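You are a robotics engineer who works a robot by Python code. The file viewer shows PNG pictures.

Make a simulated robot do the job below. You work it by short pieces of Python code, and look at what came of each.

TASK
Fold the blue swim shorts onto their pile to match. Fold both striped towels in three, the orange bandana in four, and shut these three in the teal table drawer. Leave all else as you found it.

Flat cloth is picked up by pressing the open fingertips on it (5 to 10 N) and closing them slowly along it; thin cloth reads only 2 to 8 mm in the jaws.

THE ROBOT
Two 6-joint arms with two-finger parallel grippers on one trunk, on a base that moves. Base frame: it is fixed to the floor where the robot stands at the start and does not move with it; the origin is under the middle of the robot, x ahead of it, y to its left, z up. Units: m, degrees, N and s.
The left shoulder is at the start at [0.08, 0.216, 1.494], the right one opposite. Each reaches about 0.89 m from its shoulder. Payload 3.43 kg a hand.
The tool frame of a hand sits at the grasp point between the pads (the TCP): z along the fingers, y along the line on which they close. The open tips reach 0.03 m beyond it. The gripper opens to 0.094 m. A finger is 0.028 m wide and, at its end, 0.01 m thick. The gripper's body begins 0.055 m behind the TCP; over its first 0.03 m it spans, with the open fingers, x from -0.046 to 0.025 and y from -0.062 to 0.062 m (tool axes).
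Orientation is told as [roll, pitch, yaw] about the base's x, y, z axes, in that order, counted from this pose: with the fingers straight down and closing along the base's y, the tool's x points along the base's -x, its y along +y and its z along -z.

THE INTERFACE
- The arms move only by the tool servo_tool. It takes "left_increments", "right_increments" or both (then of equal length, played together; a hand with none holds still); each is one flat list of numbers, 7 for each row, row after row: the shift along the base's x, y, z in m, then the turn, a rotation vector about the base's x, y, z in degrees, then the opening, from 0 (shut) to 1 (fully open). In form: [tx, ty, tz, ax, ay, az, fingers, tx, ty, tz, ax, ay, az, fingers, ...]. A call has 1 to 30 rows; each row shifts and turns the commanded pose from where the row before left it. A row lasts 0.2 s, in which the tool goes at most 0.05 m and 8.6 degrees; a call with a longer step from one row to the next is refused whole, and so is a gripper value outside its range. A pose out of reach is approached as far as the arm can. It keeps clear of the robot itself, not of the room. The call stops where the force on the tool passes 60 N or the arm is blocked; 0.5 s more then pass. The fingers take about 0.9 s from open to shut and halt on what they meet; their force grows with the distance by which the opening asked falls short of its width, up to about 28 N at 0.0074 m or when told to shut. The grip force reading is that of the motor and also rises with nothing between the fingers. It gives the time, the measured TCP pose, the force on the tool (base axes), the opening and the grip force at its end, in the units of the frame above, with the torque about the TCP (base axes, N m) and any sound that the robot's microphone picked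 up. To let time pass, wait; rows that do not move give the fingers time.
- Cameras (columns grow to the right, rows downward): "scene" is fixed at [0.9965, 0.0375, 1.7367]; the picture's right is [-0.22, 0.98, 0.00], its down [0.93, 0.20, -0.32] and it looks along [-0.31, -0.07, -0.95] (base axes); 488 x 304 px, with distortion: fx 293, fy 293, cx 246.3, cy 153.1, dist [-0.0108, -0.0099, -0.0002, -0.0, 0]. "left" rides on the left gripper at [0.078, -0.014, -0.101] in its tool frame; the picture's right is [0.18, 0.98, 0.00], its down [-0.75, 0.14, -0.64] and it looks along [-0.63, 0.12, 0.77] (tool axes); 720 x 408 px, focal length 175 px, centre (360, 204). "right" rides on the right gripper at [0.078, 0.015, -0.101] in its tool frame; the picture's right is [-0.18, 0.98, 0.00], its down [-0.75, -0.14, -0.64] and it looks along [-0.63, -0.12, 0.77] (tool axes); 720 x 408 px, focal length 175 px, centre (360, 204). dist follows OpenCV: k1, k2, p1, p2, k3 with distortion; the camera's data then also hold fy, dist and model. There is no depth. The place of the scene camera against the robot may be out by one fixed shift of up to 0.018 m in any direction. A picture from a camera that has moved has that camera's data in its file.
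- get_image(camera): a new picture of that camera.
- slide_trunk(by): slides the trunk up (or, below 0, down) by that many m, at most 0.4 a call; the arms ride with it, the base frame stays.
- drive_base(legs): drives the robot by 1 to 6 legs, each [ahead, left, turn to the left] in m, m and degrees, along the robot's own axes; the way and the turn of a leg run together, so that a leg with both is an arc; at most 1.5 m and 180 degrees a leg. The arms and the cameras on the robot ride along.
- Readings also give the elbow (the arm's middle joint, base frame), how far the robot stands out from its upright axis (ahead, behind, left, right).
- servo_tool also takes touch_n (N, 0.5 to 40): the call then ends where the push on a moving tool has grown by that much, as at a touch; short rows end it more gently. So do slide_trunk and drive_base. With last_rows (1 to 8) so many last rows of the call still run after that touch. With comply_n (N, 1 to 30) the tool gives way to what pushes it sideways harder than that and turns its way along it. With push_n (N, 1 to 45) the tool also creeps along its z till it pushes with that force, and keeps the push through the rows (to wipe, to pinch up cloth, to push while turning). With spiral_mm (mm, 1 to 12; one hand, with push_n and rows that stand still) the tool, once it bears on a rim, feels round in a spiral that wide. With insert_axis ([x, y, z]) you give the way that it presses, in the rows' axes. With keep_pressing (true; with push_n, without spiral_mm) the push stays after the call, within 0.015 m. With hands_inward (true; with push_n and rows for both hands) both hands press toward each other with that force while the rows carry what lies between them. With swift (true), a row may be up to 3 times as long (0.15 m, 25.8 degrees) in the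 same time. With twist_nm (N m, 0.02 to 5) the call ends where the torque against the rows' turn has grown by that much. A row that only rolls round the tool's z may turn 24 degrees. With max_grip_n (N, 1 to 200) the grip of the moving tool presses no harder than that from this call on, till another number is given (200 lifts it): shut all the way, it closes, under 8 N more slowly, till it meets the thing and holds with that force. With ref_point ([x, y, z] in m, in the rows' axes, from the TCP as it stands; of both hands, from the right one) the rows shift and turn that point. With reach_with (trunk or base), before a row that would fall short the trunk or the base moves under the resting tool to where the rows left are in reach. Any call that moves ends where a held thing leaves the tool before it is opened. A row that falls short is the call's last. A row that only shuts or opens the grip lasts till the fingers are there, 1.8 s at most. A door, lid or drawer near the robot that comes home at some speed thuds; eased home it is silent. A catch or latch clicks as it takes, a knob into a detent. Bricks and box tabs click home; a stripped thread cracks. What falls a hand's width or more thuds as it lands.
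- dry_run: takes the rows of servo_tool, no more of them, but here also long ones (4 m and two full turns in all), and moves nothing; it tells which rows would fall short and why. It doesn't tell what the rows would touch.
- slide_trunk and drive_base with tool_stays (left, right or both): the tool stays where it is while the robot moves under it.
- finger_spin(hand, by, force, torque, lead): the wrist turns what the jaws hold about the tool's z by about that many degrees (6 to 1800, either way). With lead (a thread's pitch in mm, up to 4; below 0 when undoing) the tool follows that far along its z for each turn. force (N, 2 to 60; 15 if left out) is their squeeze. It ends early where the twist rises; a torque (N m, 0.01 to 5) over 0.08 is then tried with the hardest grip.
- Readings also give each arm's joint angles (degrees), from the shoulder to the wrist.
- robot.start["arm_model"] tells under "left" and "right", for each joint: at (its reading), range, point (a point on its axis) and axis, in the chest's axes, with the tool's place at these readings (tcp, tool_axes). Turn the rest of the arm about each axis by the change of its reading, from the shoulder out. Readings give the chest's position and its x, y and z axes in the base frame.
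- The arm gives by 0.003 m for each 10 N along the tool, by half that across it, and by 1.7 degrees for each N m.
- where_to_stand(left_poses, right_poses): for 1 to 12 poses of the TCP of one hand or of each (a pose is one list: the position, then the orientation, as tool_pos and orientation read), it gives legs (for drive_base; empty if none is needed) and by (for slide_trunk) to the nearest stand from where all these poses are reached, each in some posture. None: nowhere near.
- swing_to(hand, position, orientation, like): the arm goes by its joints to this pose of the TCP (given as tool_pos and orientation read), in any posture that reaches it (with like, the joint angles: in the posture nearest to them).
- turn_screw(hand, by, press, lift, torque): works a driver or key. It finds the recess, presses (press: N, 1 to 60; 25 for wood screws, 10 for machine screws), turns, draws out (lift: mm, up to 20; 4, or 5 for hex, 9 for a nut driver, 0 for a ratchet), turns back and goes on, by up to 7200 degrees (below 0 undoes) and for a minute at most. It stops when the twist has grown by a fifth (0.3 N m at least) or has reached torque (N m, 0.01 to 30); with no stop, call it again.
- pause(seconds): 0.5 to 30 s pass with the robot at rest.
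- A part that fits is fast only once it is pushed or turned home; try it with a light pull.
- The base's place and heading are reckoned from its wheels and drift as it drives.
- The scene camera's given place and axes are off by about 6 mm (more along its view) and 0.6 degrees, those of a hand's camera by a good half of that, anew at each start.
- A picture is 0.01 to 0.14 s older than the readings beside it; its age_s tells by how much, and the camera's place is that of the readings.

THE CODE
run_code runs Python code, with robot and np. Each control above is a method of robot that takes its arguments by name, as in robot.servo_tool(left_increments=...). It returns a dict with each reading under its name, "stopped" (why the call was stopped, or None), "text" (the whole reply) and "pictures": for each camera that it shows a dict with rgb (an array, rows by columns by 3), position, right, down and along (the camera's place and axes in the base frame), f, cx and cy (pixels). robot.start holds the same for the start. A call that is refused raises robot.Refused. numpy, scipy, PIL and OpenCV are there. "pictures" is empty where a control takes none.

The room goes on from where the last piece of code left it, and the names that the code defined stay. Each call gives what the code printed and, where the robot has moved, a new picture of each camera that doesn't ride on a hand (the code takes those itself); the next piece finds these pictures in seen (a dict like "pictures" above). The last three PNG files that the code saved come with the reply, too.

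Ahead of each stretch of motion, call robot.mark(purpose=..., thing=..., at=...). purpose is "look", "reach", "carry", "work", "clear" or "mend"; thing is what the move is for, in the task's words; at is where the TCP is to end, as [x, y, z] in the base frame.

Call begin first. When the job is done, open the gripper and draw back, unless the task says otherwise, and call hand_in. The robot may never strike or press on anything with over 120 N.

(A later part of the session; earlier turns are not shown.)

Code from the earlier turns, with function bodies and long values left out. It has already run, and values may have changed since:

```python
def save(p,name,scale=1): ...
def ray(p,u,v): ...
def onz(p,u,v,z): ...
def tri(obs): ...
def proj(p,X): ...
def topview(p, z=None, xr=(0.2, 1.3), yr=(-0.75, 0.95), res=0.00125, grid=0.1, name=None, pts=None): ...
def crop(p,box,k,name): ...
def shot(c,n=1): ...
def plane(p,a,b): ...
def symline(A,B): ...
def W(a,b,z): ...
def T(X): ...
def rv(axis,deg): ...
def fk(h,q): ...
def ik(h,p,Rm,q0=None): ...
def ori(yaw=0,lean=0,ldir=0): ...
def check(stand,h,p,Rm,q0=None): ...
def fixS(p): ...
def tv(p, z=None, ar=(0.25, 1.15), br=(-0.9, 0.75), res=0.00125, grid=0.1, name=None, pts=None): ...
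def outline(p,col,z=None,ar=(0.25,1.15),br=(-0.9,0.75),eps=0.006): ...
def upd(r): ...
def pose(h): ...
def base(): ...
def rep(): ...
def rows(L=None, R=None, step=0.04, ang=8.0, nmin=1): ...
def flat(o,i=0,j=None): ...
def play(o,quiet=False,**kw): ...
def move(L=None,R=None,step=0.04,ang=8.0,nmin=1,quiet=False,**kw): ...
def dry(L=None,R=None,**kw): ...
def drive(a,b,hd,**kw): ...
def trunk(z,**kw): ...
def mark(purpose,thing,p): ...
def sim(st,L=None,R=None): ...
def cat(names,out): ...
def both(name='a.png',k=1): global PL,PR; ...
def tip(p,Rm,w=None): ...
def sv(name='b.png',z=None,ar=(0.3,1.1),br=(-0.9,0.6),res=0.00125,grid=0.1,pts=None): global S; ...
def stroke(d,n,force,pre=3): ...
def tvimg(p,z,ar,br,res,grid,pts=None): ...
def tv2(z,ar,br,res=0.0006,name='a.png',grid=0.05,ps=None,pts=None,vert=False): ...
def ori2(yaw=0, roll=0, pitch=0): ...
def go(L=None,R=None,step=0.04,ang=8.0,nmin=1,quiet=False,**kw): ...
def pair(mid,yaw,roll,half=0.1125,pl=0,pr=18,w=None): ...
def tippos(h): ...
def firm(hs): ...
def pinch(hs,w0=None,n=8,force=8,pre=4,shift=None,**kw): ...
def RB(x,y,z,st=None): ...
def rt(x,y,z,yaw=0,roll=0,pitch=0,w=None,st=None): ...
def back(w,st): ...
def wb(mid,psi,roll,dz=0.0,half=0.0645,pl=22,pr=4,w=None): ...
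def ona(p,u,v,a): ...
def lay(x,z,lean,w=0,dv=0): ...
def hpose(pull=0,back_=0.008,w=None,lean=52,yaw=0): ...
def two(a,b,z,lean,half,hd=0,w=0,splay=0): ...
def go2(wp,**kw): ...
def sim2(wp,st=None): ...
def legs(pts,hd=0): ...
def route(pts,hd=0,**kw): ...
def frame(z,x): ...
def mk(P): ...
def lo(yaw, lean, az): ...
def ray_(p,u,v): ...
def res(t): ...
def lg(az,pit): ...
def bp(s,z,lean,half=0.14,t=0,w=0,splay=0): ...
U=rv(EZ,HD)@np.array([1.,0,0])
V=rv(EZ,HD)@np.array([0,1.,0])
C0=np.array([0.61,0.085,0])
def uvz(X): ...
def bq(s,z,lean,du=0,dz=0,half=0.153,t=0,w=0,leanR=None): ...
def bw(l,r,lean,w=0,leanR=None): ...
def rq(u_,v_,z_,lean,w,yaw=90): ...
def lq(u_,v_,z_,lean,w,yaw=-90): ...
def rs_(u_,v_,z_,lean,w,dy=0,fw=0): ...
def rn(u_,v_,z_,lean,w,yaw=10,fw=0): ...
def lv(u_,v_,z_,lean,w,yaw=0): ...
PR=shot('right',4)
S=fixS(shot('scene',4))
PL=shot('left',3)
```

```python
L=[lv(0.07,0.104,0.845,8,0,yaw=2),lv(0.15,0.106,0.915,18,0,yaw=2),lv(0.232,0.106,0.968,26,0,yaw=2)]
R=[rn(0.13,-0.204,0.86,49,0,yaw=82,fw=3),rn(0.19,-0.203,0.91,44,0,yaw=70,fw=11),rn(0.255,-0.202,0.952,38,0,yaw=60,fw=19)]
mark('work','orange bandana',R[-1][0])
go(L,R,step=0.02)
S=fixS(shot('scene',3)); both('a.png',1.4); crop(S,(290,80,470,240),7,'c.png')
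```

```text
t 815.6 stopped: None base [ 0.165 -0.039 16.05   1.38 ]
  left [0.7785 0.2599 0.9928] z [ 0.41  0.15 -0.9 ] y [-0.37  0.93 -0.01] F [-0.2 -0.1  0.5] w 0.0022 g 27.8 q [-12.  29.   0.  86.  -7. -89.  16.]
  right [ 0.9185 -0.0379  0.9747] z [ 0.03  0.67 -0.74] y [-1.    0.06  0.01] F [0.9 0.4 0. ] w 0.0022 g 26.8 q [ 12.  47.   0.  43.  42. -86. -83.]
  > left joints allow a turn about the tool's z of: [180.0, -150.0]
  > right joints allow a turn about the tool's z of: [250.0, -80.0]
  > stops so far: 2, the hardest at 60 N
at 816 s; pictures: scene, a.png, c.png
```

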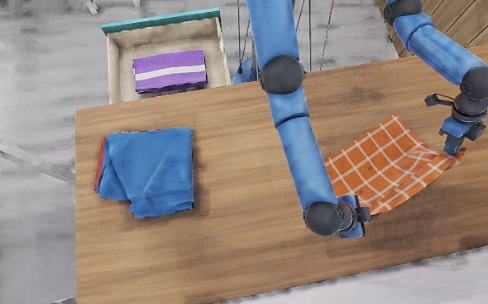

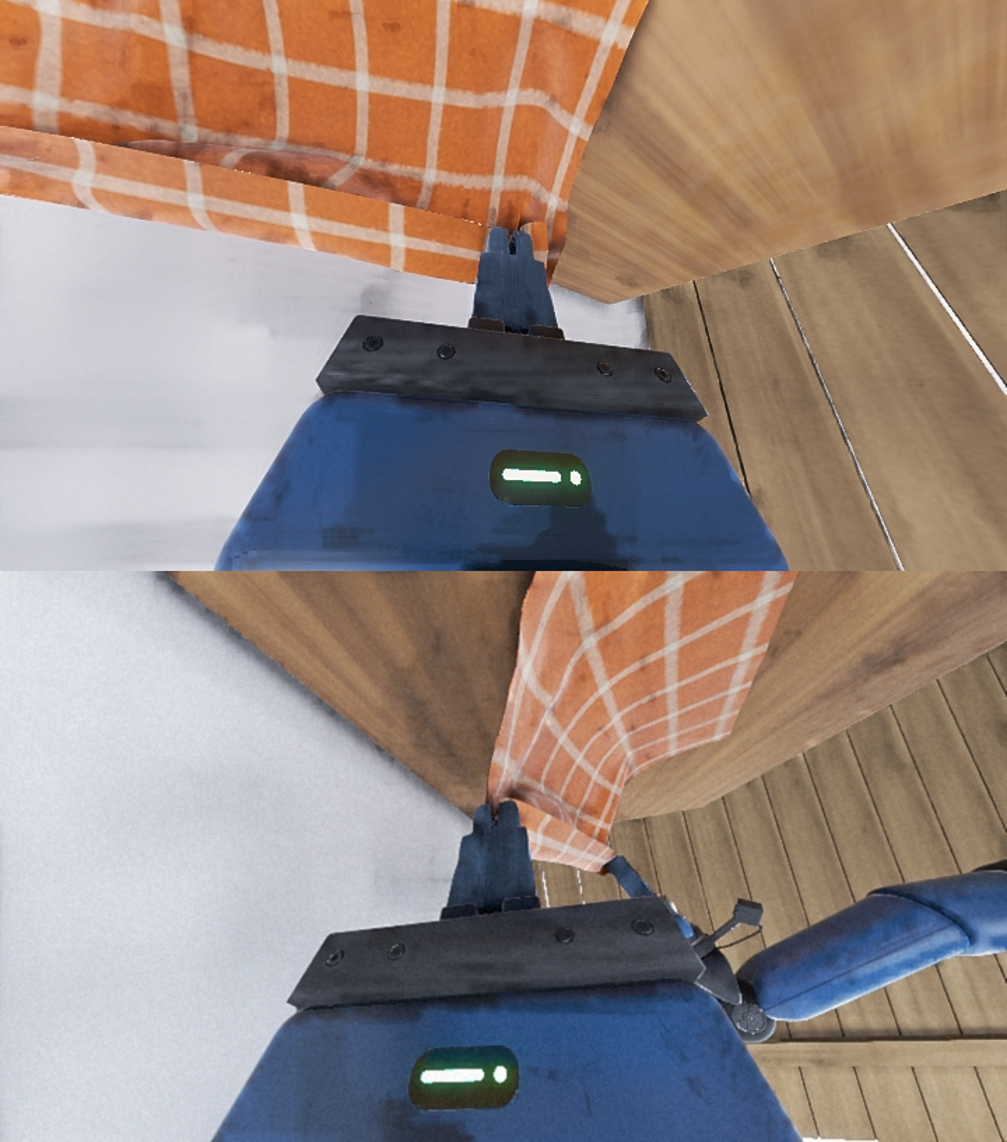

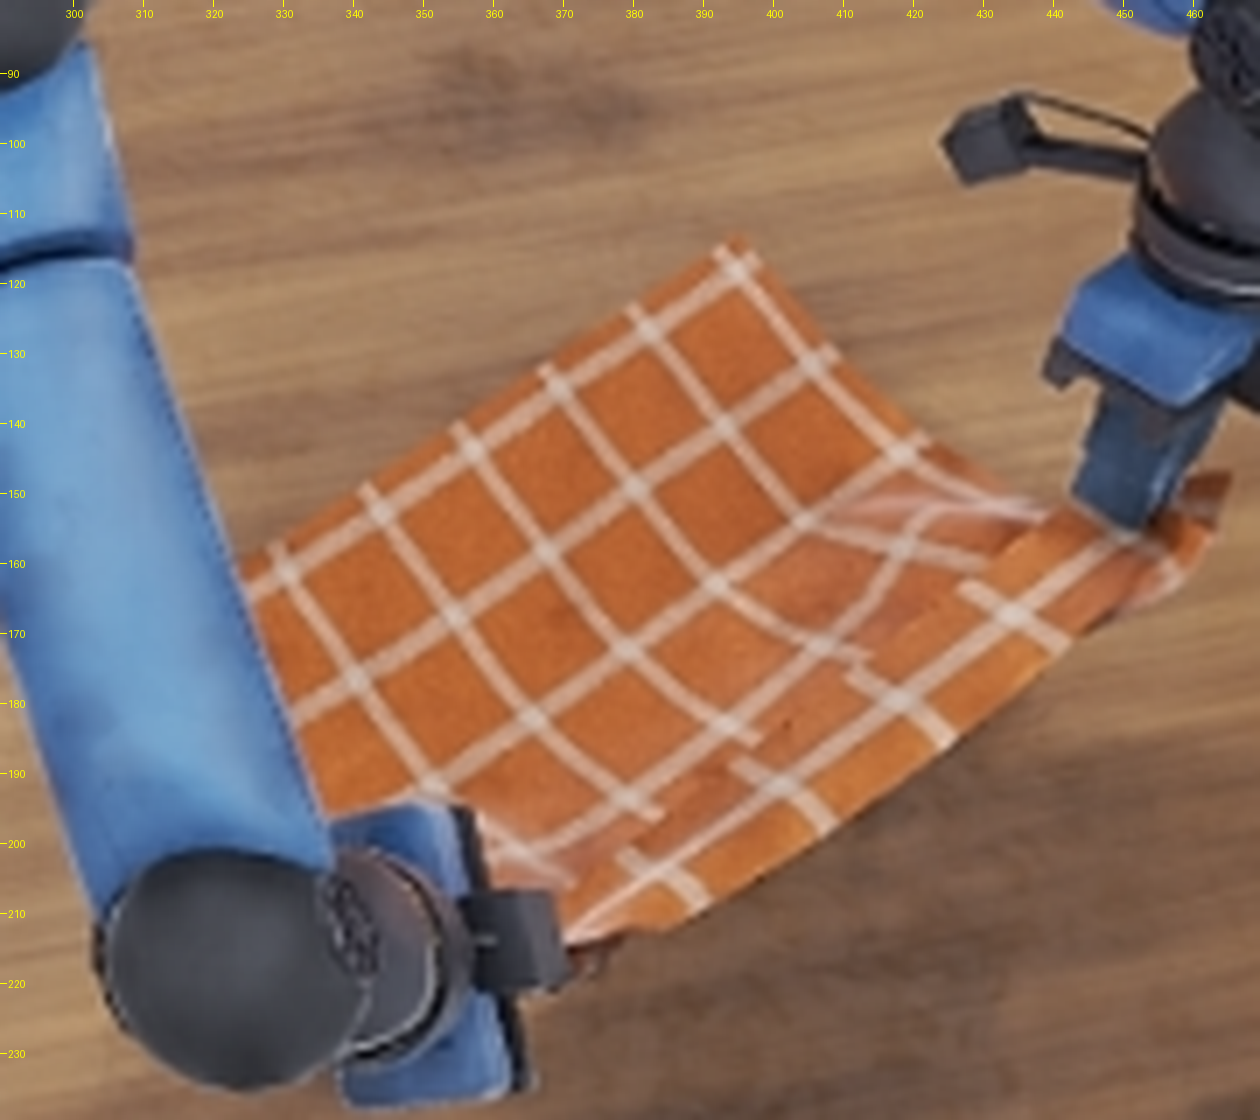

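```python
print(uvz(T(onz(S,394.5,112.5,0.802))),uvz(T(onz(S,330.5,161,0.802))))
L=[lv(0.215,0.107,0.945,23,0,yaw=2),lv(0.17,0.108,0.905,18,0,yaw=2),lv(0.115,0.108,0.855,11,0,yaw=2),lv(0.075,0.108,0.82,6,0,yaw=2)]
R=[rn(0.24,-0.202,0.932,40,0,yaw=58,fw=16),rn(0.195,-0.203,0.893,44,0,yaw=52,fw=9),rn(0.148,-0.204,0.853,48,0,yaw=46,fw=2),rn(0.112,-0.205,0.828,48,0,yaw=42,fw=-2)]
mark('work','orange bandana',R[-1][0])
go(L,R,step=0.018)
S=fixS(shot('scene',5)); both('a.png',1.4); crop(S,(290,90,450,230),8,'c.png')
```

```text
[0.038 0.172 0.802] [ 0.07  -0.128  0.802]
t 819.0 stopped: None base [ 0.165 -0.039 16.05   1.38 ]
  left [0.641  0.2109 0.8499] z [ 0.1   0.03 -0.99] y [-0.37  0.93 -0.01] F [ 2.4 -3.4  1.6] w 0.0022 g 28.0 q [-14.  13.   0.  87.  -1. -94.  20.]
  right [ 0.7927 -0.09    0.8475] z [-0.28  0.69 -0.67] y [-0.78  0.24  0.58] F [1.5 1.9 2.7] w 0.0022 g 26.5 q [ 17.  39.   0.  32.  44. -94. -68.]
  > left joints allow a turn about the tool's z of: [190.0, -150.0]
  > right joints allow a turn about the tool's z of: [240.0, -100.0]
  > stops so far: 2, the hardest at 60 N
at 819 s; pictures: scene, a.png, c.png
```

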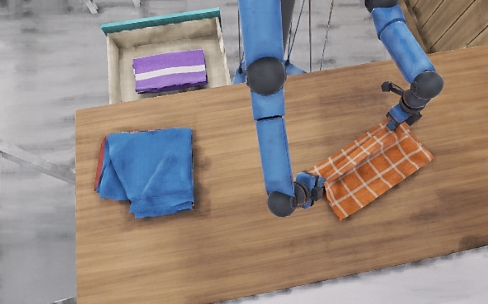

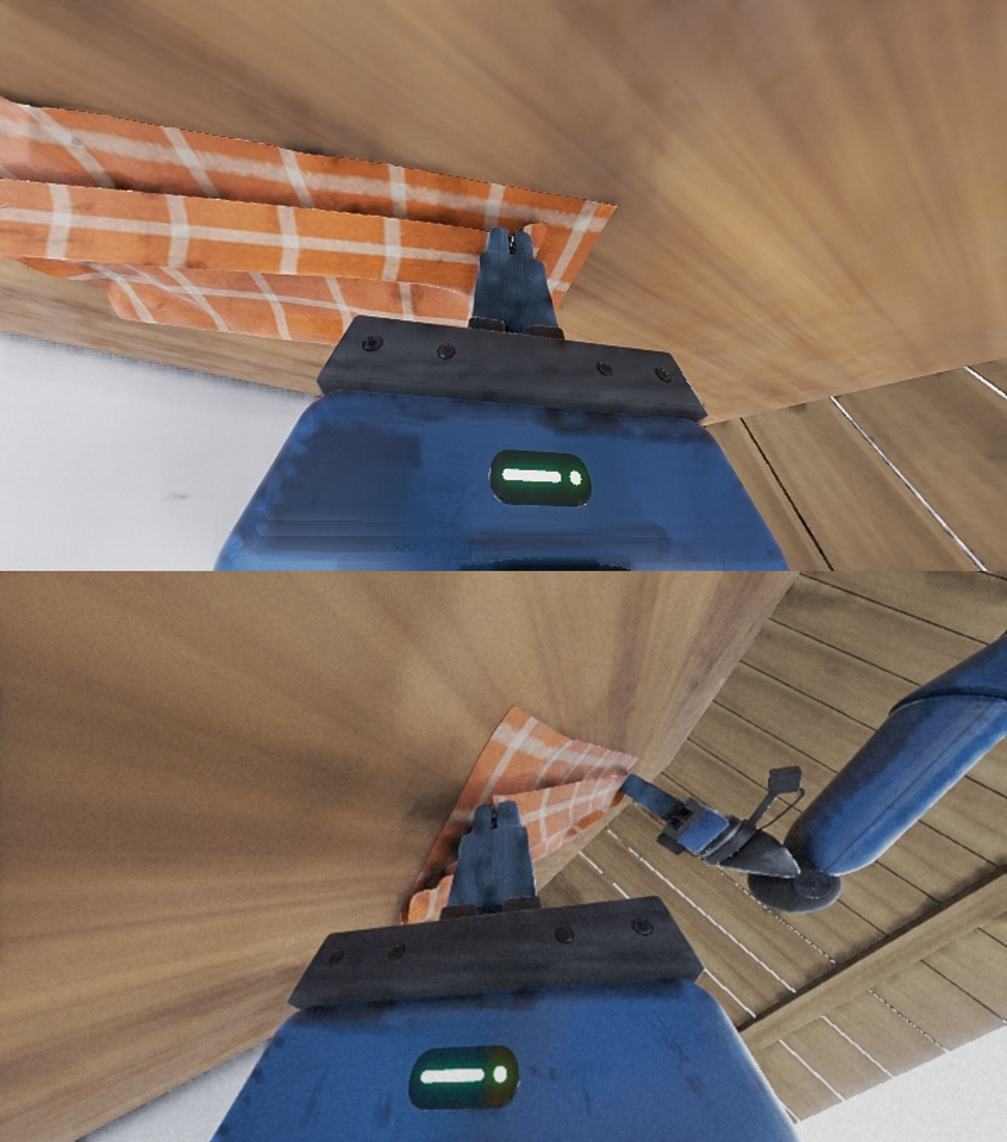

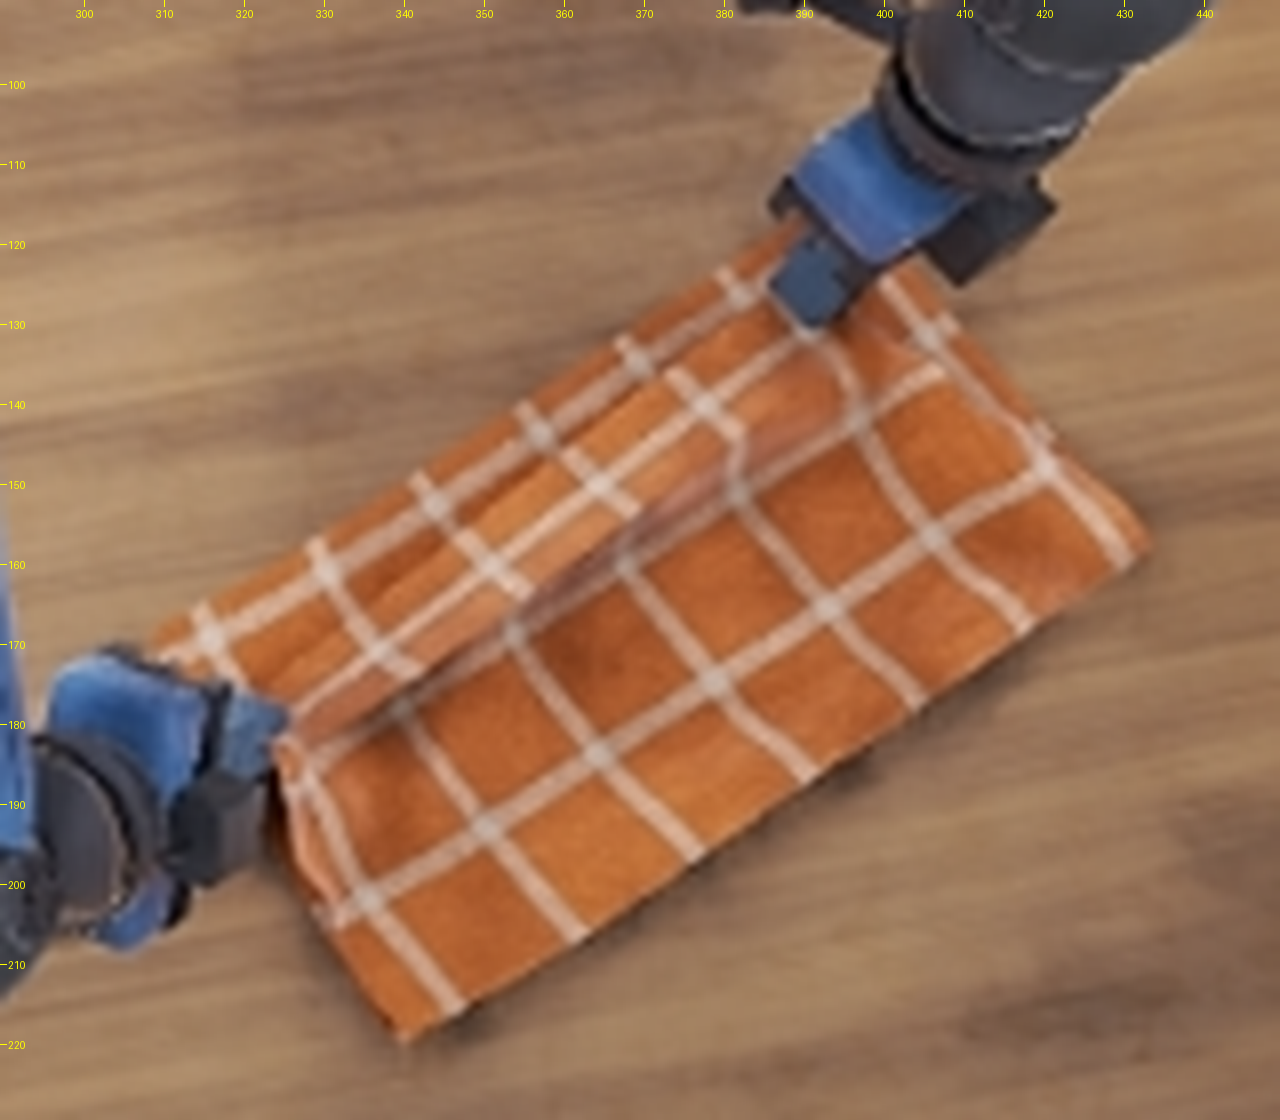

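```python
print(uvz(T(onz(S,379,174.5,0.806))),uvz(T(onz(S,357,143.5,0.802))))
go([lv(0.054,0.109,0.8085,3,0,yaw=2)],[rn(0.091,-0.205,0.82,48,0,yaw=40,fw=-3)],step=0.007)
L=[lv(0.054,0.112,0.812,3,0.04,yaw=2),lv(0.054,0.115,0.84,3,0.05,yaw=0),lv(0.04,0.10,0.90,8,0.055,yaw=0)]
R=[rn(0.092,-0.207,0.824,48,0.02,yaw=40,fw=-3),rn(0.092,-0.245,0.835,45,0.028,yaw=42),rn(0.13,-0.25,0.90,28,0.045,yaw=70)]
mark('clear','orange bandana',R[-1][0])
go(L,R,step=0.02,nmin=3)
S=fixS(shot('scene',6)); both('a.png',1.4); crop(S,(290,90,450,230),8,'c.png')
```

```text
[ 0.189 -0.019  0.806] [ 0.065 -0.014  0.802]
t 820.5 stopped: None base [ 0.165 -0.039 16.05   1.38 ]
  left [0.6217 0.2044 0.8378] z [ 0.05  0.02 -1.  ] y [-0.37  0.93  0.  ] F [ 1.9 -4.4  0.8] w 0.0022 g 28.4 q [-15.  11.   0.  88.  -1. -96.  20.]
  right [ 0.7733 -0.0961  0.8401] z [-0.29  0.68 -0.67] y [-0.75  0.28  0.6 ] F [1.6 3.2 1.2] w 0.0022 g 27.2 q [ 17.  34.   0.  41.  43. -96. -64.]
  > left joints allow a turn about the tool's z of: [190.0, -150.0]
  > right joints allow a turn about the tool's z of: [230.0, -100.0]
  > stops so far: 2, the hardest at 60 N
t 823.3 stopped: None base [ 0.165 -0.039 16.05   1.38 ]
  left [0.6091 0.1929 0.9296] z [ 0.13  0.05 -0.99] y [-0.34  0.94  0.  ] F [-0.7  0.2 -0.3] w 0.0533 g 0.1 q [ -17.    9.    0.  106.   -3. -108.   20.]
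  right [ 0.8245 -0.1198  0.928 ] z [-0.16  0.44 -0.88] y [-0.99 -0.05  0.15] F [ 1.8 -2.7 -2.1] w 0.0454 g 0.0 q [  15.   34.    0.   64.   28. -106.  -83.]
  > left joints allow a turn about the tool's z of: [190.0, -150.0]
  > right joints allow a turn about the tool's z of: [250.0, -90.0]
  > stops so far: 2, the hardest at 60 N
at 823 s; pictures: scene, a.png, c.png
```

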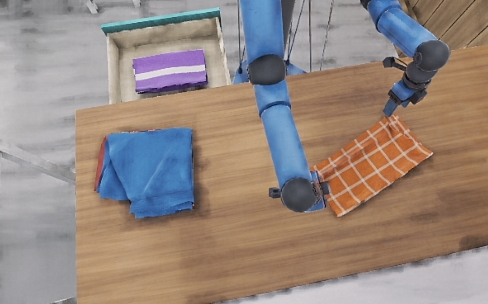

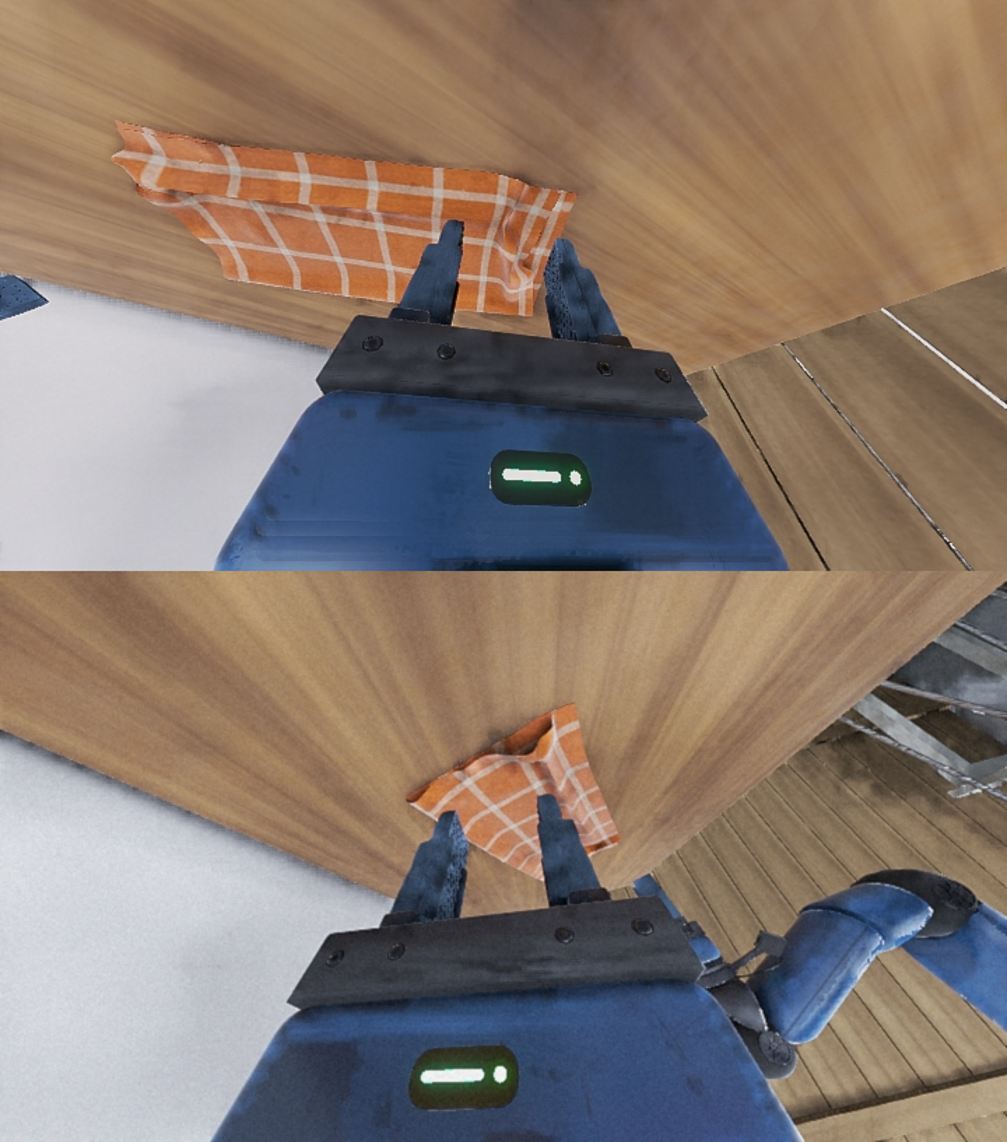

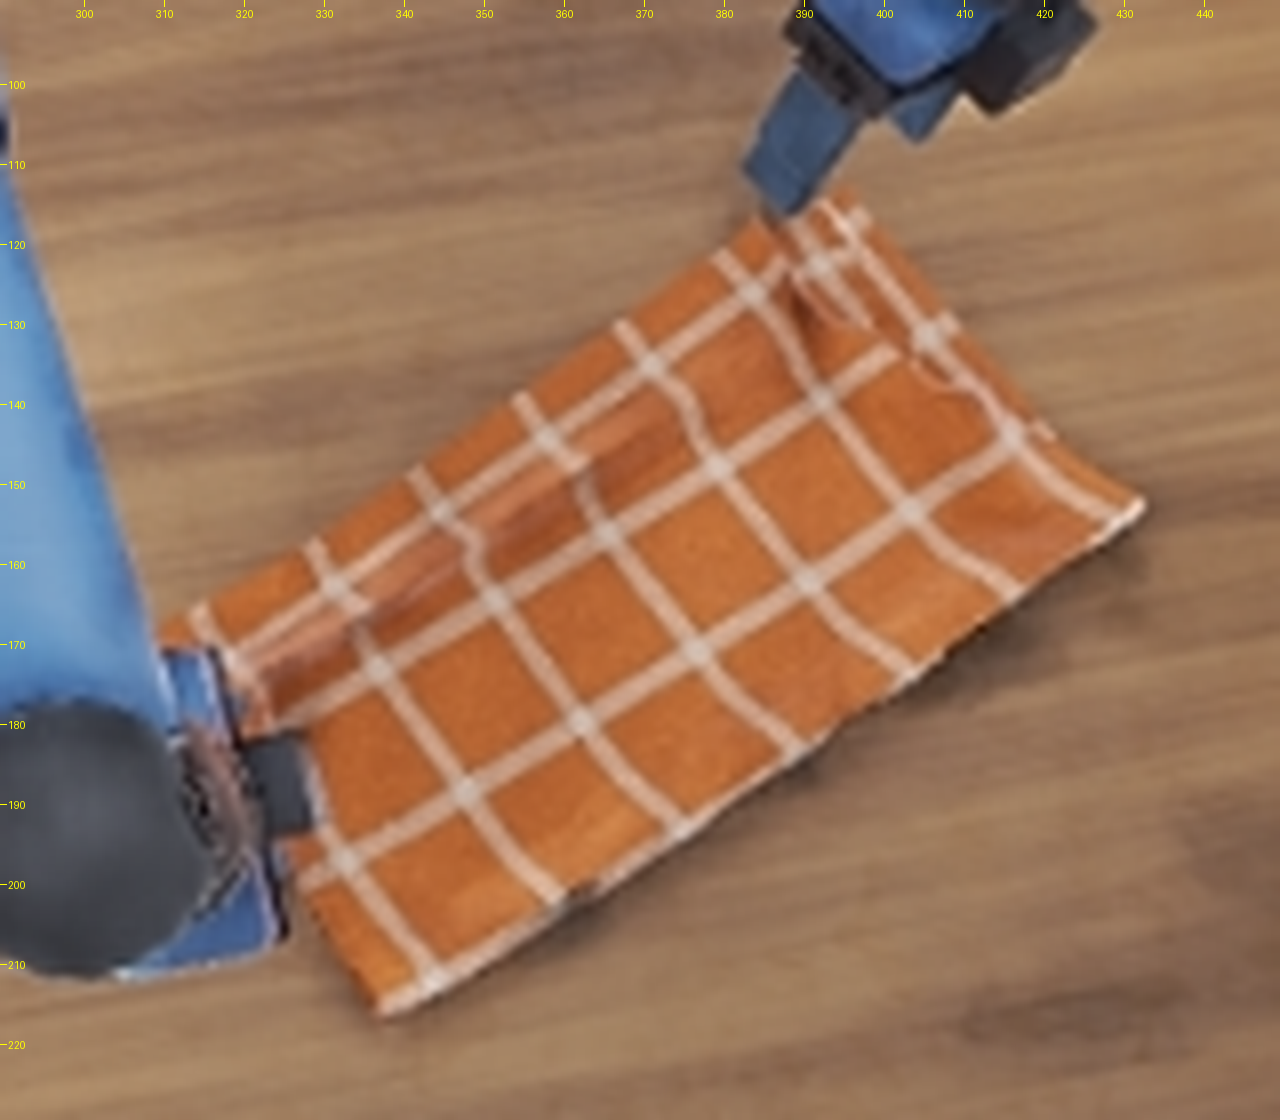

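```python
col=[T(onz(S,u_,v_,z_)) for u_,v_,z_ in ((354.5,139,0.804),(365.5,156,0.806),(376.5,171,0.806),(389,183.5,0.812))]
print(np.round(col,3),[uvz(c) for c in col])
for uv in ((309,167),(337,217),(394.5,112.5),(432.5,152.5)): print(T(onz(S,*uv,0.803)).round(3),uvz(T(onz(S,*uv,0.803))))
HD2=-67; M=C0+0.142*U-0.021*V; print(M)
for st in ((0.15,0.22,-30,1.34),(0.15,0.17,-25,1.34),(0.15,0.12,-22,1.36)):
    w1=two(M[0],M[1],0.807,0,0.068,HD2,0.06,8); w2=two(M[0]-0.03,M[1],1.03,25,0.068,HD2,0,5)
    print(st); sim(st,[w1[0],w2[0]],[w1[1],w2[1]])
    pl=check(st,'left',w1[0][0],w1[0][1])[2]; pr=check(st,'right',w1[1][0],w1[1][1])[2]
    seg=lambda P:np.vstack([np.linspace(P[i],P[i+1],20) for i in range(2,len(P)-1)])
    A_,B_=seg(pl),seg(pr); A_=A_[A_[:,2]>0.95]; B_=B_[B_[:,2]>0.95]
    print('min dist',np.min(np.linalg.norm(A_[:,None]-B_[None],axis=2)))
print(w1[0][1][:,2],w1[1][1][:,2])
```

```text
[[0.659 0.09  0.804]
 [0.725 0.107 0.806]
 [0.781 0.127 0.806]
 [0.829 0.151 0.812]] [array([ 0.048, -0.012,  0.804]), array([ 0.115, -0.018,  0.806]), array([ 0.175, -0.019,  0.806]), array([ 0.229, -0.013,  0.812])]
[ 0.727 -0.088  0.803] [ 0.051 -0.202  0.803]
[ 0.901 -0.041  0.803] [ 0.231 -0.218  0.803]
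[0.588 0.259 0.803] [0.038 0.171 0.803]
[0.753 0.337 0.803] [0.221 0.188 0.803]
[0.7506 0.1138 0.    ]
(0.15, 0.22, -30, 1.34)
left [0.817 0.142 0.837] [   8.   35.    0.   56.    6.  -97. -134.] err 0.0 elbow [0.55 0.27 1.07]
left [0.781 0.153 1.057] [  14.   26.    0.  108.   27. -115. -126.] err 0.0189 elbow [0.51 0.31 1.03]
right [0.684 0.086 0.837] [-38.  34.   0.  59.   2. -85. -15.] err 0.0 elbow [0.34 0.03 1.06]
right [0.651 0.098 1.057] [ -50.   36.    0.   92.  -29. -115.  -20.] err 0.0127 elbow [0.34 0.08 1.07]
min dist 0.1423969633289588
(0.15, 0.17, -25, 1.34)
left [0.817 0.142 0.837] [   6.   36.    0.   56.    5.  -98. -138.] err 0.0 elbow [0.54 0.25 1.07]
left [0.781 0.153 1.057] [  14.   26.    0.  107.   28. -115. -130.] err 0.0228 elbow [0.5  0.29 1.03]
right [0.684 0.086 0.837] [-39.  32.   0.  62.   1. -86.  -9.] err 0.0 elbow [ 0.35 -0.    1.05]
right [0.651 0.098 1.057] [ -51.   35.    0.   92.  -30. -115.  -15.] err 0.0209 elbow [0.35 0.05 1.07]
min dist 0.13268054026154683
(0.15, 0.12, -22, 1.36)
left [0.817 0.142 0.837] [   8.   35.    0.   53.    5.  -95. -143.] err 0.0 elbow [0.54 0.23 1.09]
left [0.781 0.153 1.057] [  16.   25.    0.  106.   29. -115. -135.] err 0.0196 elbow [0.49 0.27 1.05]
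right [0.684 0.086 0.837] [-42.  33.   0.  57.   0. -82.  -3.] err 0.0 elbow [ 0.36 -0.03  1.08]
right [0.651 0.098 1.057] [ -54.   37.    0.   86.  -30. -115.   -8.] err 0.0147 elbow [0.35 0.02 1.09]
min dist 0.12178399281318208
[-0.1281 -0.0544 -0.9903] [ 0.1281  0.0544 -0.9903]
at 823 s; pictures: none, as the robot has not moved
```

```python
w1=two(M[0],M[1],0.865,0,0.069,HD2,0.06,7)
mark('reach','orange bandana',w1[0][0])
drive(0.15,0.17,-25)
trunk(1.355)
pl,Rl=pose('left'); pr,Rr=pose('right'); print(tippos('left'),tippos('right'))
def yawof(Rm): x=-Rm[:,0]; return np.degrees(np.arctan2(x[1],x[0]))
print(yawof(Rl),yawof(Rr))
tl=tippos('left'); tl1=w1[0][0]+0.03*w1[0][1][:,2]; tr=tippos('right'); tr1=w1[1][0]+0.03*w1[1][1][:,2]
L=[tip(tl+(tl1-tl)*0.6+[0,0.04,0.02],ori2(-88,0,0),0.058),tip(tl1+[0,0.005,0.015],ori2(-135,0,4),0.06),w1[0]]
R=[tip(tr+(tr1-tr)*0.35+[0,0,0.02],lo(40,18,60),0.055),tip(tr+(tr1-tr)*0.8+[0,0,0.02],lo(28,9,35),0.06),w1[1]]
go(L,R)
S=fixS(shot('scene',4)); both('a.png',1.6)
```

```text
t 825.8 stopped: None base [  0.154   0.165 -25.75    1.38 ]
  left [0.6364 0.0471 0.9296] z [ 0.13 -0.05 -0.99] y [0.36 0.93 0.  ] F [0.2 0.6 0.4] w 0.0533 g 0.2 q [ -17.    9.    0.  106.   -3. -108.   20.]
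  right [ 0.5913 -0.3296  0.927 ] z [ 0.17  0.44 -0.88] y [-0.77  0.62  0.16] F [ 1.6 -2.1  1.2] w 0.0454 g 0.1 q [  15.   34.    0.   64.   28. -106.  -83.]
  > stops so far: 2, the hardest at 60 N
t 826.8 stopped: None base [  0.153   0.165 -25.35    1.355]
  left [0.6369 0.0488 0.9053] z [ 0.13 -0.05 -0.99] y [0.36 0.93 0.  ] F [1.  0.4 1.4] w 0.0533 g 0.0 q [ -17.    9.    0.  106.   -3. -108.   20.]
  right [ 0.5916 -0.3279  0.903 ] z [ 0.17  0.44 -0.88] y [-0.77  0.62  0.16] F [ 0.9 -0.2  0.8] w 0.0454 g 0.0 q [  15.   34.    0.   64.   28. -106.  -83.]
  > stops so far: 2, the hardest at 60 N
[0.6408 0.0473 0.8756] [ 0.5969 -0.3148  0.8765]
-21.349999999999998 46.650000000000006
t 830.9 stopped: None base [  0.153   0.165 -25.35    1.355]
  left [0.8168 0.1419 0.8931] z [-0.11 -0.05 -0.99] y [ 0.39 -0.92  0.  ] F [-1.7  0.5  0.2] w 0.0594 g 0.0 q [   7.   34.    0.   67.    5. -106. -137.]
  right [0.6835 0.0856 0.8939] z [ 0.11  0.05 -0.99] y [-0.4   0.92 -0.  ] F [ 0.8 -2.1  1.8] w 0.0583 g 0.1 q [-40.  33.   0.  69.   1. -95.  -8.]
  > left joints allow a turn about the tool's z of: [30.0, -310.0]
  > right joints allow a turn about the tool's z of: [180.0, -160.0]
  > stops so far: 2, the hardest at 60 N
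at 831 s; pictures: scene, a.png
```

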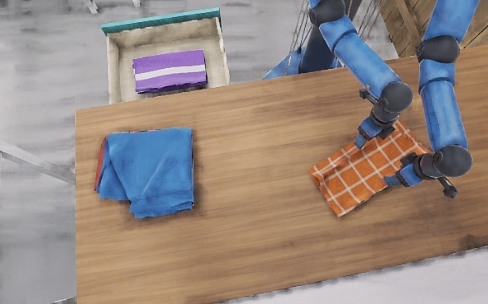

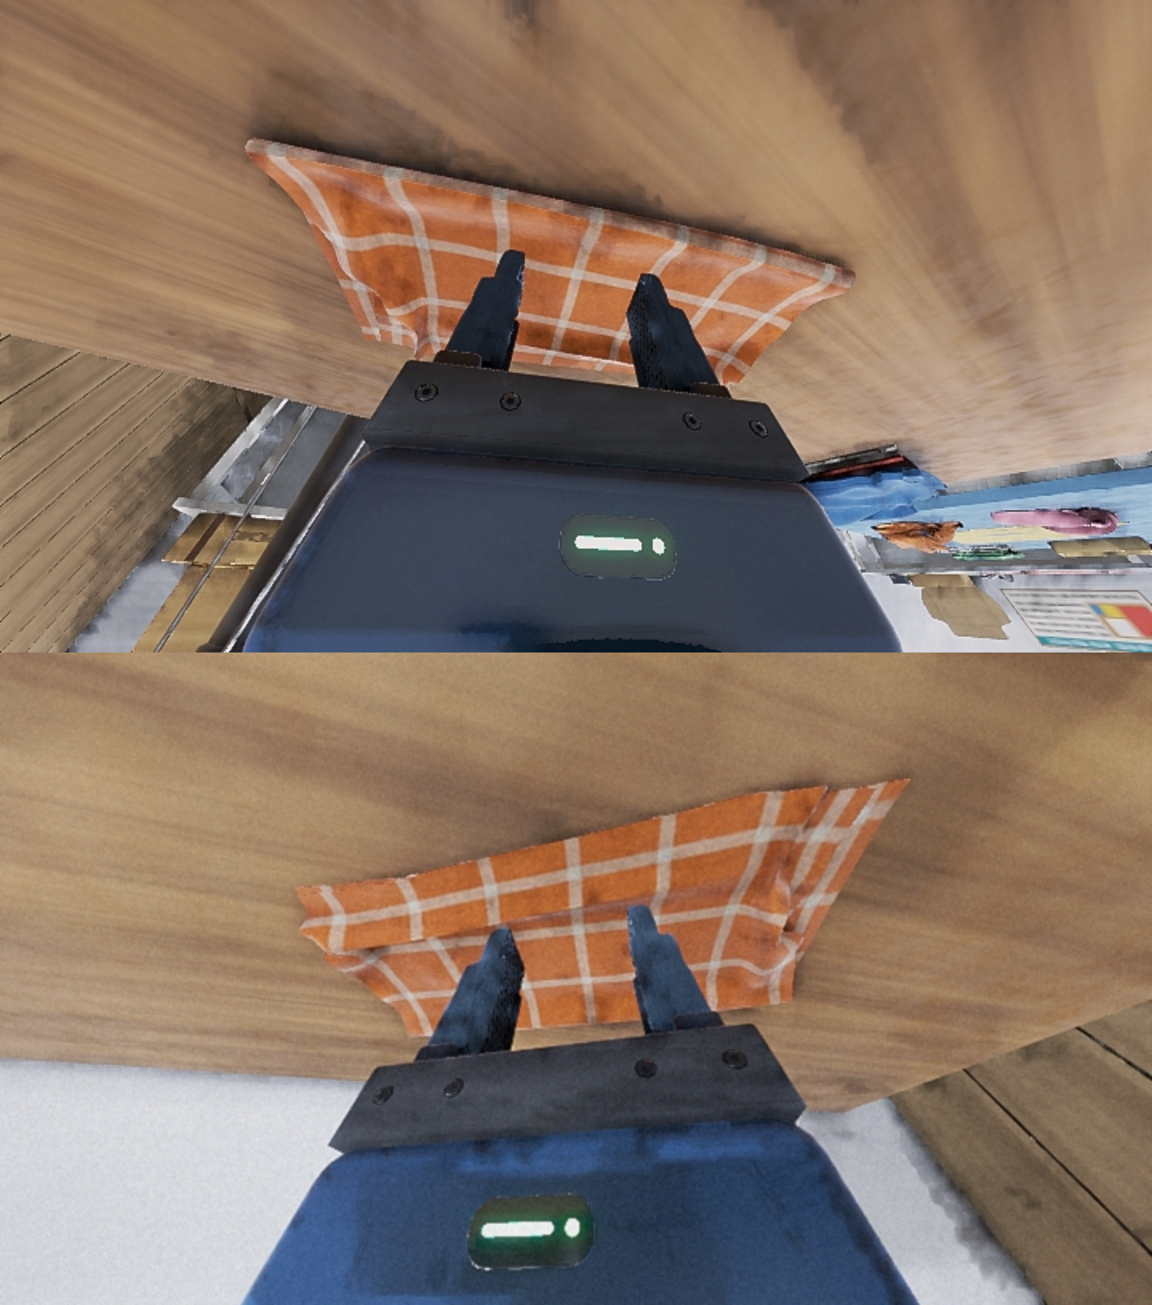

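```python
k=1.6
def pR(u_,v_,z_): return T(onz(PR,u_/k,v_/k-408,z_))
def pL(u_,v_,z_): return T(onz(PL,u_/k,v_/k,z_))
B_=pR(296,888,0.802); C_=pR(911,779,0.802); F1=pL(245,147,0.807); F2=pL(857,279,0.807)
print('B',uvz(B_),'C',uvz(C_),'F1',uvz(F1),'F2',uvz(F2))
print('col4 edge',uvz(pR(572,838,0.804)),'row6',uvz(pR(579,928,0.806)),'row5',uvz(pR(586,987,0.806)),uvz(pL(579,278,0.806)),'apex',uvz(pL(597,210,0.807)))
print(uvz((B_+C_)/2),uvz((F1+F2)/2),uvz(tippos('left')),uvz(tippos('right')))
```

```text
B [ 0.053 -0.216  0.802] C [0.04  0.166 0.802] F1 [0.212 0.176 0.807] F2 [ 0.224 -0.233  0.807]
col4 edge [ 0.045 -0.023  0.804] row6 [ 0.111 -0.026  0.806] row5 [ 0.18  -0.028  0.806] [ 0.171 -0.028  0.806] apex [ 0.226 -0.026  0.807]
[ 0.046 -0.025  0.802] [ 0.218 -0.029  0.807] [ 0.21  -0.017  0.863] [ 0.073 -0.024  0.864]
at 831 s; pictures: none, as the robot has not moved
```

```python
M=C0+0.1355*U-0.0275*V; HD2=-68.5
w1=two(M[0],M[1],0.811,0,0.0675,HD2,0.06,5)
mark('reach','orange bandana',w1[0][0])
go2([w1],step=0.014)
pinch(['left','right'],n=8,force=8,pre=4)
S=fixS(shot('scene',4)); both('a.png',1.6)
```

```text
t 832.2 stopped: None base [  0.153   0.165 -25.35    1.355]
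  left [0.8127 0.1309 0.8406] z [-0.08 -0.03 -1.  ] y [ 0.36 -0.93  0.  ] F [-0.8  1.1  0.1] w 0.0594 g 0.1 q [   5.   33.    0.   59.    4.  -96. -138.]
  right [0.6819 0.0794 0.8404] z [ 0.09  0.04 -1.  ] y [-0.36  0.93  0.  ] F [0.9 0.1 1.2] w 0.0583 g 0.0 q [-40.  33.   0.  59.   1. -86.  -7.]
  > left joints allow a turn about the tool's z of: [30.0, -310.0]
  > right joints allow a turn about the tool's z of: [180.0, -160.0]
  > stops so far: 2, the hardest at 60 N
t 841.1 stopped: None base [  0.153   0.165 -25.35    1.355]
  left [0.8108 0.1317 0.8328] z [-0.08 -0.03 -1.  ] y [ 0.37 -0.93  0.  ] F [-0.5  2.7  7.4] w 0.0079 g 9.7 q [   5.   33.    0.   58.    3.  -94. -138.]
  right [0.6833 0.0812 0.8323] z [ 0.09  0.03 -1.  ] y [-0.37  0.93  0.  ] F [-1.8  0.  10.2] w 0.0076 g 3.3 q [-40.  34.   0.  55.   1. -84.  -7.]
  > left joints allow a turn about the tool's z of: [30.0, -310.0]
  > right joints allow a turn about the tool's z of: [180.0, -160.0]
  > stops so far: 2, the hardest at 60 N
at 841 s; pictures: scene, a.png
```

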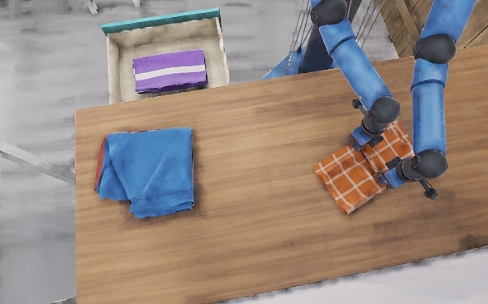

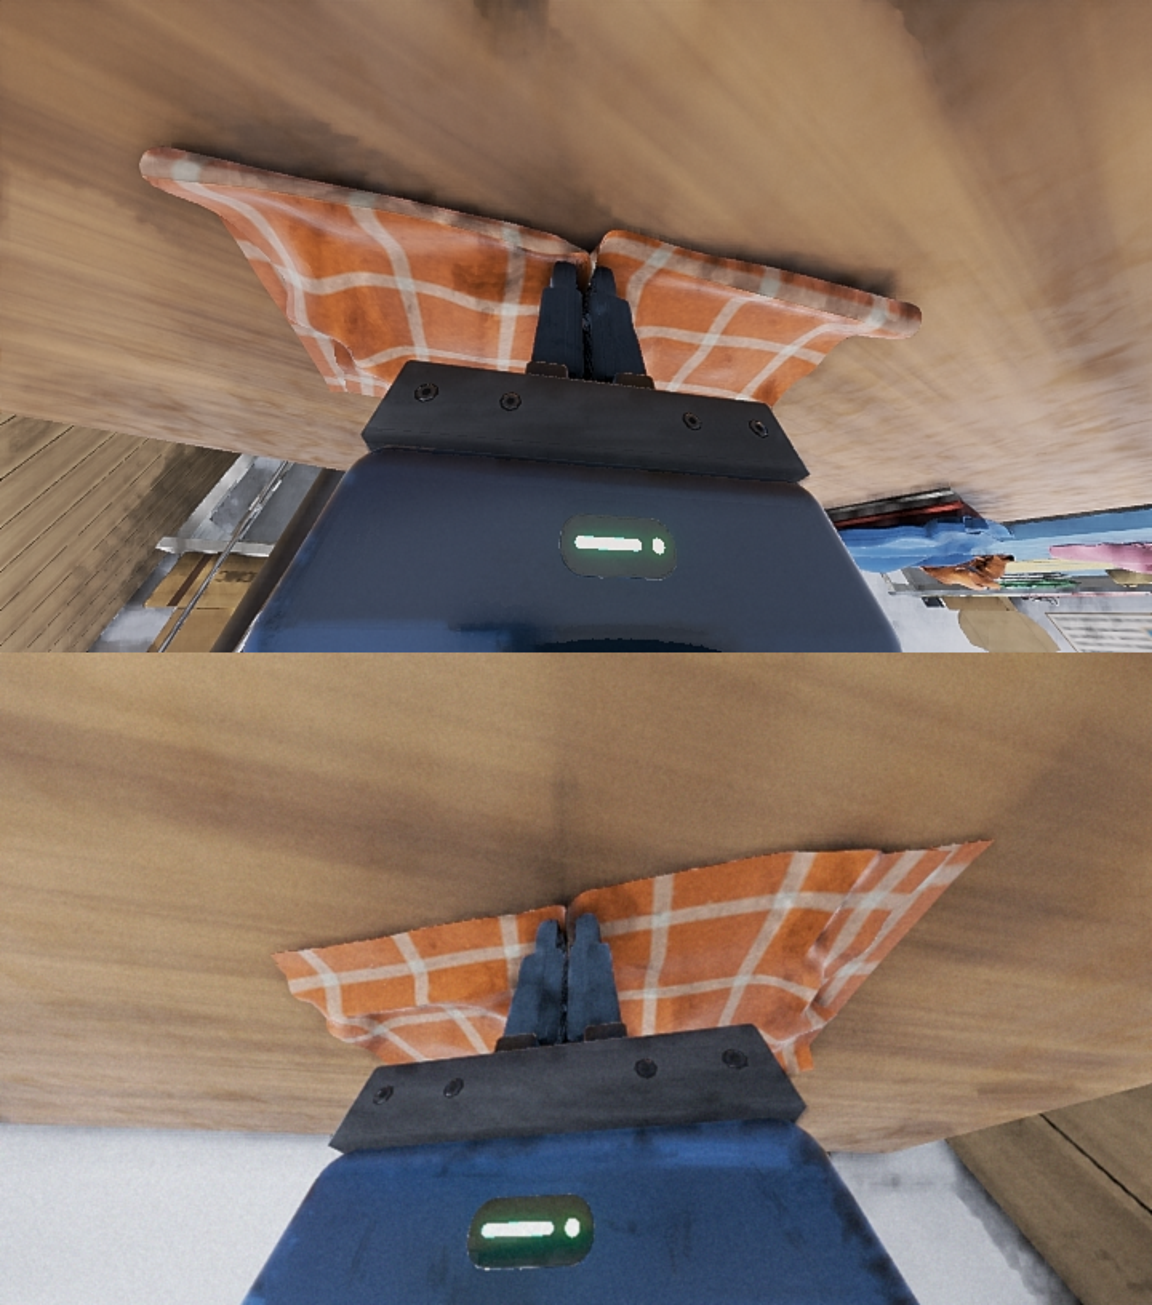

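```python
w2=two(M[0],M[1],0.90,0,0.0675,HD2,0,5)
mark('work','orange bandana',w2[0][0]+[0,0,0.14])
go2([w2],step=0.015)
both('a.png',1.2)
trunk(1.495)
robot.pause(seconds=0.7)
S=fixS(shot('scene',3)); both('b.png',1.6); rep()
```

```text
t 843.4 stopped: None base [  0.153   0.165 -25.35    1.355]
  left [0.8127 0.1306 0.9263] z [-0.09 -0.03 -1.  ] y [ 0.37 -0.93 -0.  ] F [-0.   0.8 -1.8] w 0.0022 g 28.6 q [   5.   34.    0.   73.    4. -111. -137.]
  right [0.6815 0.0788 0.9252] z [ 0.08  0.04 -1.  ] y [-0.36  0.93  0.01] F [-0.5 -1.5 -1.7] w 0.0029 g 28.1 q [ -39.   34.    0.   72.    1. -102.   -7.]
  > left joints allow a turn about the tool's z of: [30.0, -300.0]
  > right joints allow a turn about the tool's z of: [80.0, -160.0]
  > stops so far: 2, the hardest at 60 N
t 845.7 stopped: None base [  0.152   0.165 -25.35    1.495]
  left [0.812  0.1297 1.0652] z [-0.09 -0.03 -1.  ] y [ 0.37 -0.93 -0.  ] F [-0.8  2.  -1.4] w 0.0022 g 28.3 q [   5.   34.    0.   73.    4. -111. -137.]
  right [0.6809 0.0787 1.0641] z [ 0.07  0.03 -1.  ] y [-0.36  0.93  0.01] F [ 1.6 -1.2  0.3] w 0.0029 g 28.2 q [ -39.   34.    0.   72.    1. -102.   -7.]
  > stops so far: 2, the hardest at 60 N
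t 845.7 stopped: None base [  0.152   0.165 -25.35    1.495]
  left [0.812  0.1297 1.0652] z [-0.09 -0.03 -1.  ] y [ 0.37 -0.93 -0.  ] F [-0.8  2.  -1.4] w 0.0022 g 28.3 q [   5.   34.    0.   73.    4. -111. -137.]
  right [0.6809 0.0787 1.0641] z [ 0.07  0.03 -1.  ] y [-0.36  0.93  0.01] F [ 1.6 -1.2  0.3] w 0.0029 g 28.2 q [ -39.   34.    0.   72.    1. -102.   -7.]
  > stops so far: 2, the hardest at 60 N
at 848 s; pictures: scene, a.png, b.png
```

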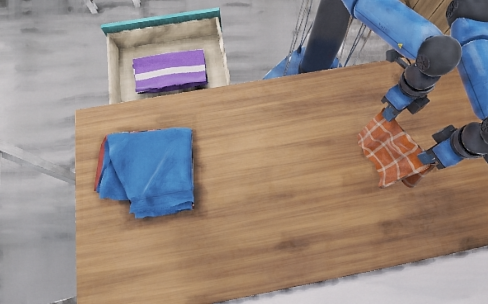

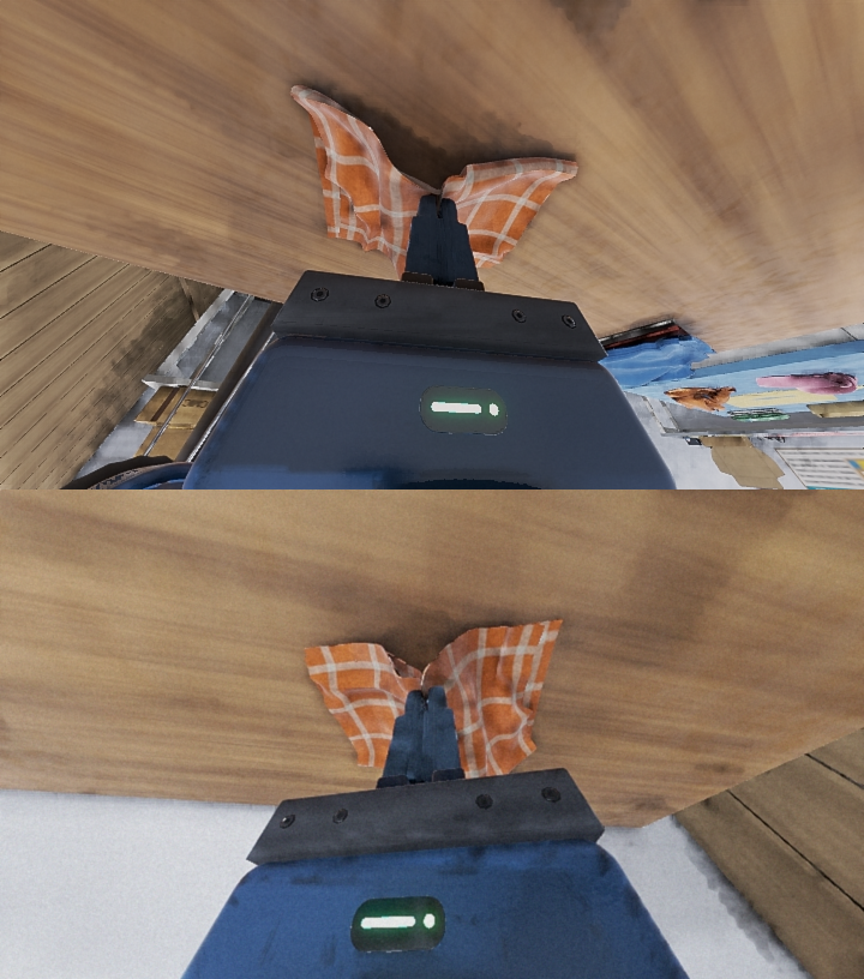

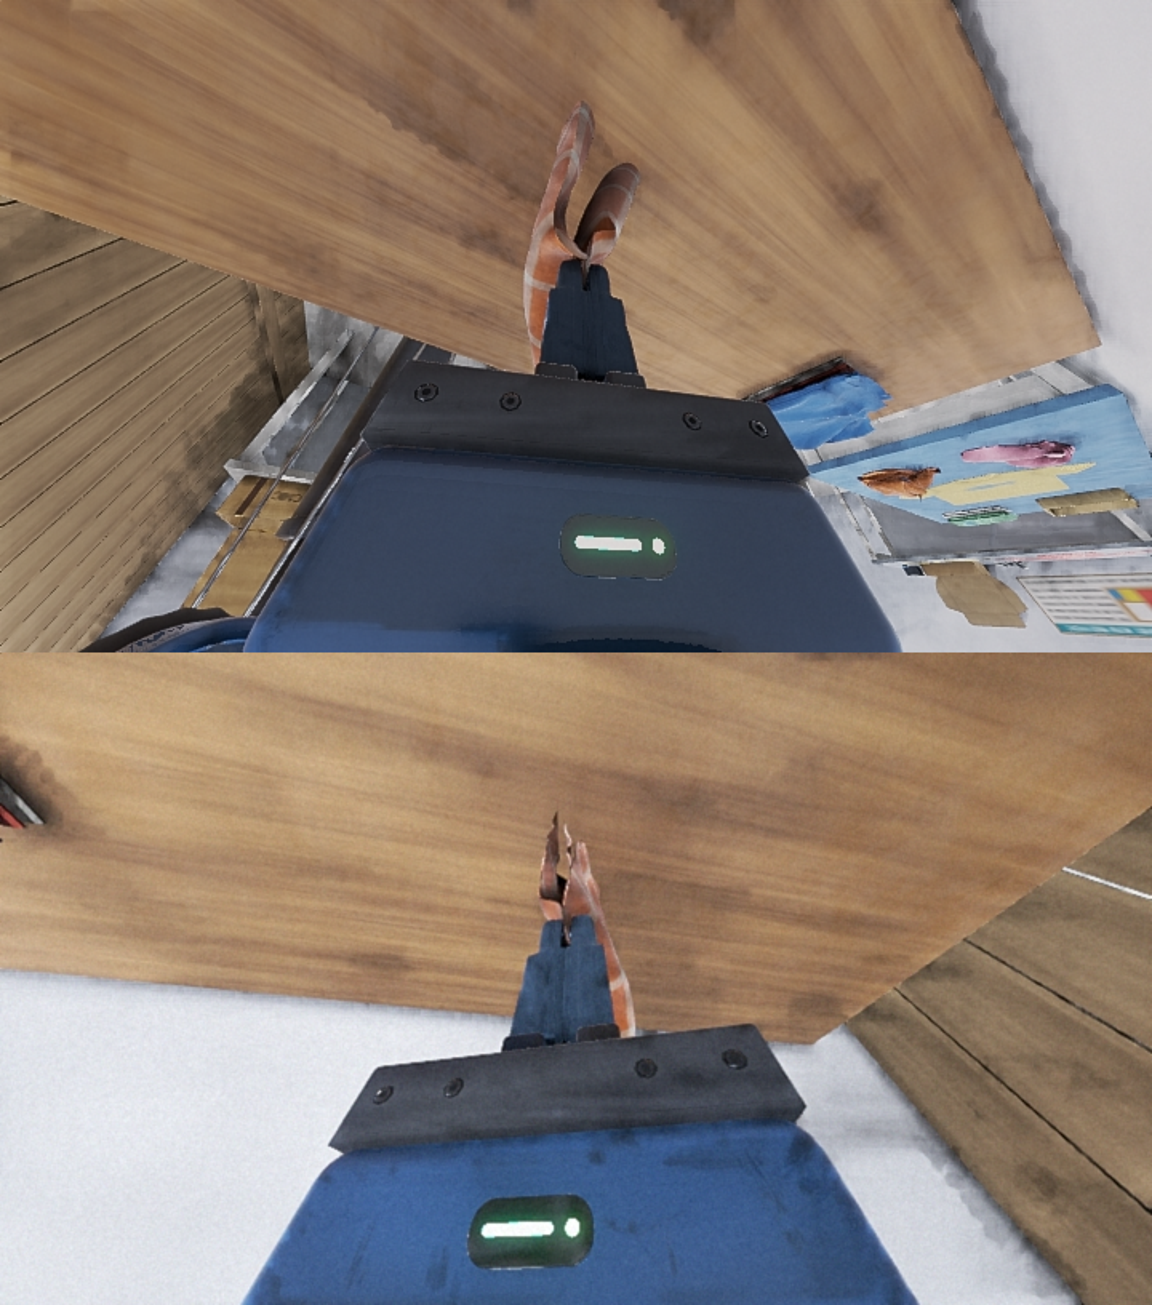

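```python
PL=shot('left',4);PR=shot('right',4);S=fixS(shot('scene',6))
crop(PL,(310,50,420,200),8,'a.png'); crop(PR,(315,90,410,240),8,'b.png'); crop(S,(345,100,445,200),12,'c.png')
```

```text
at 848 s; pictures: a.png, b.png, c.png
```

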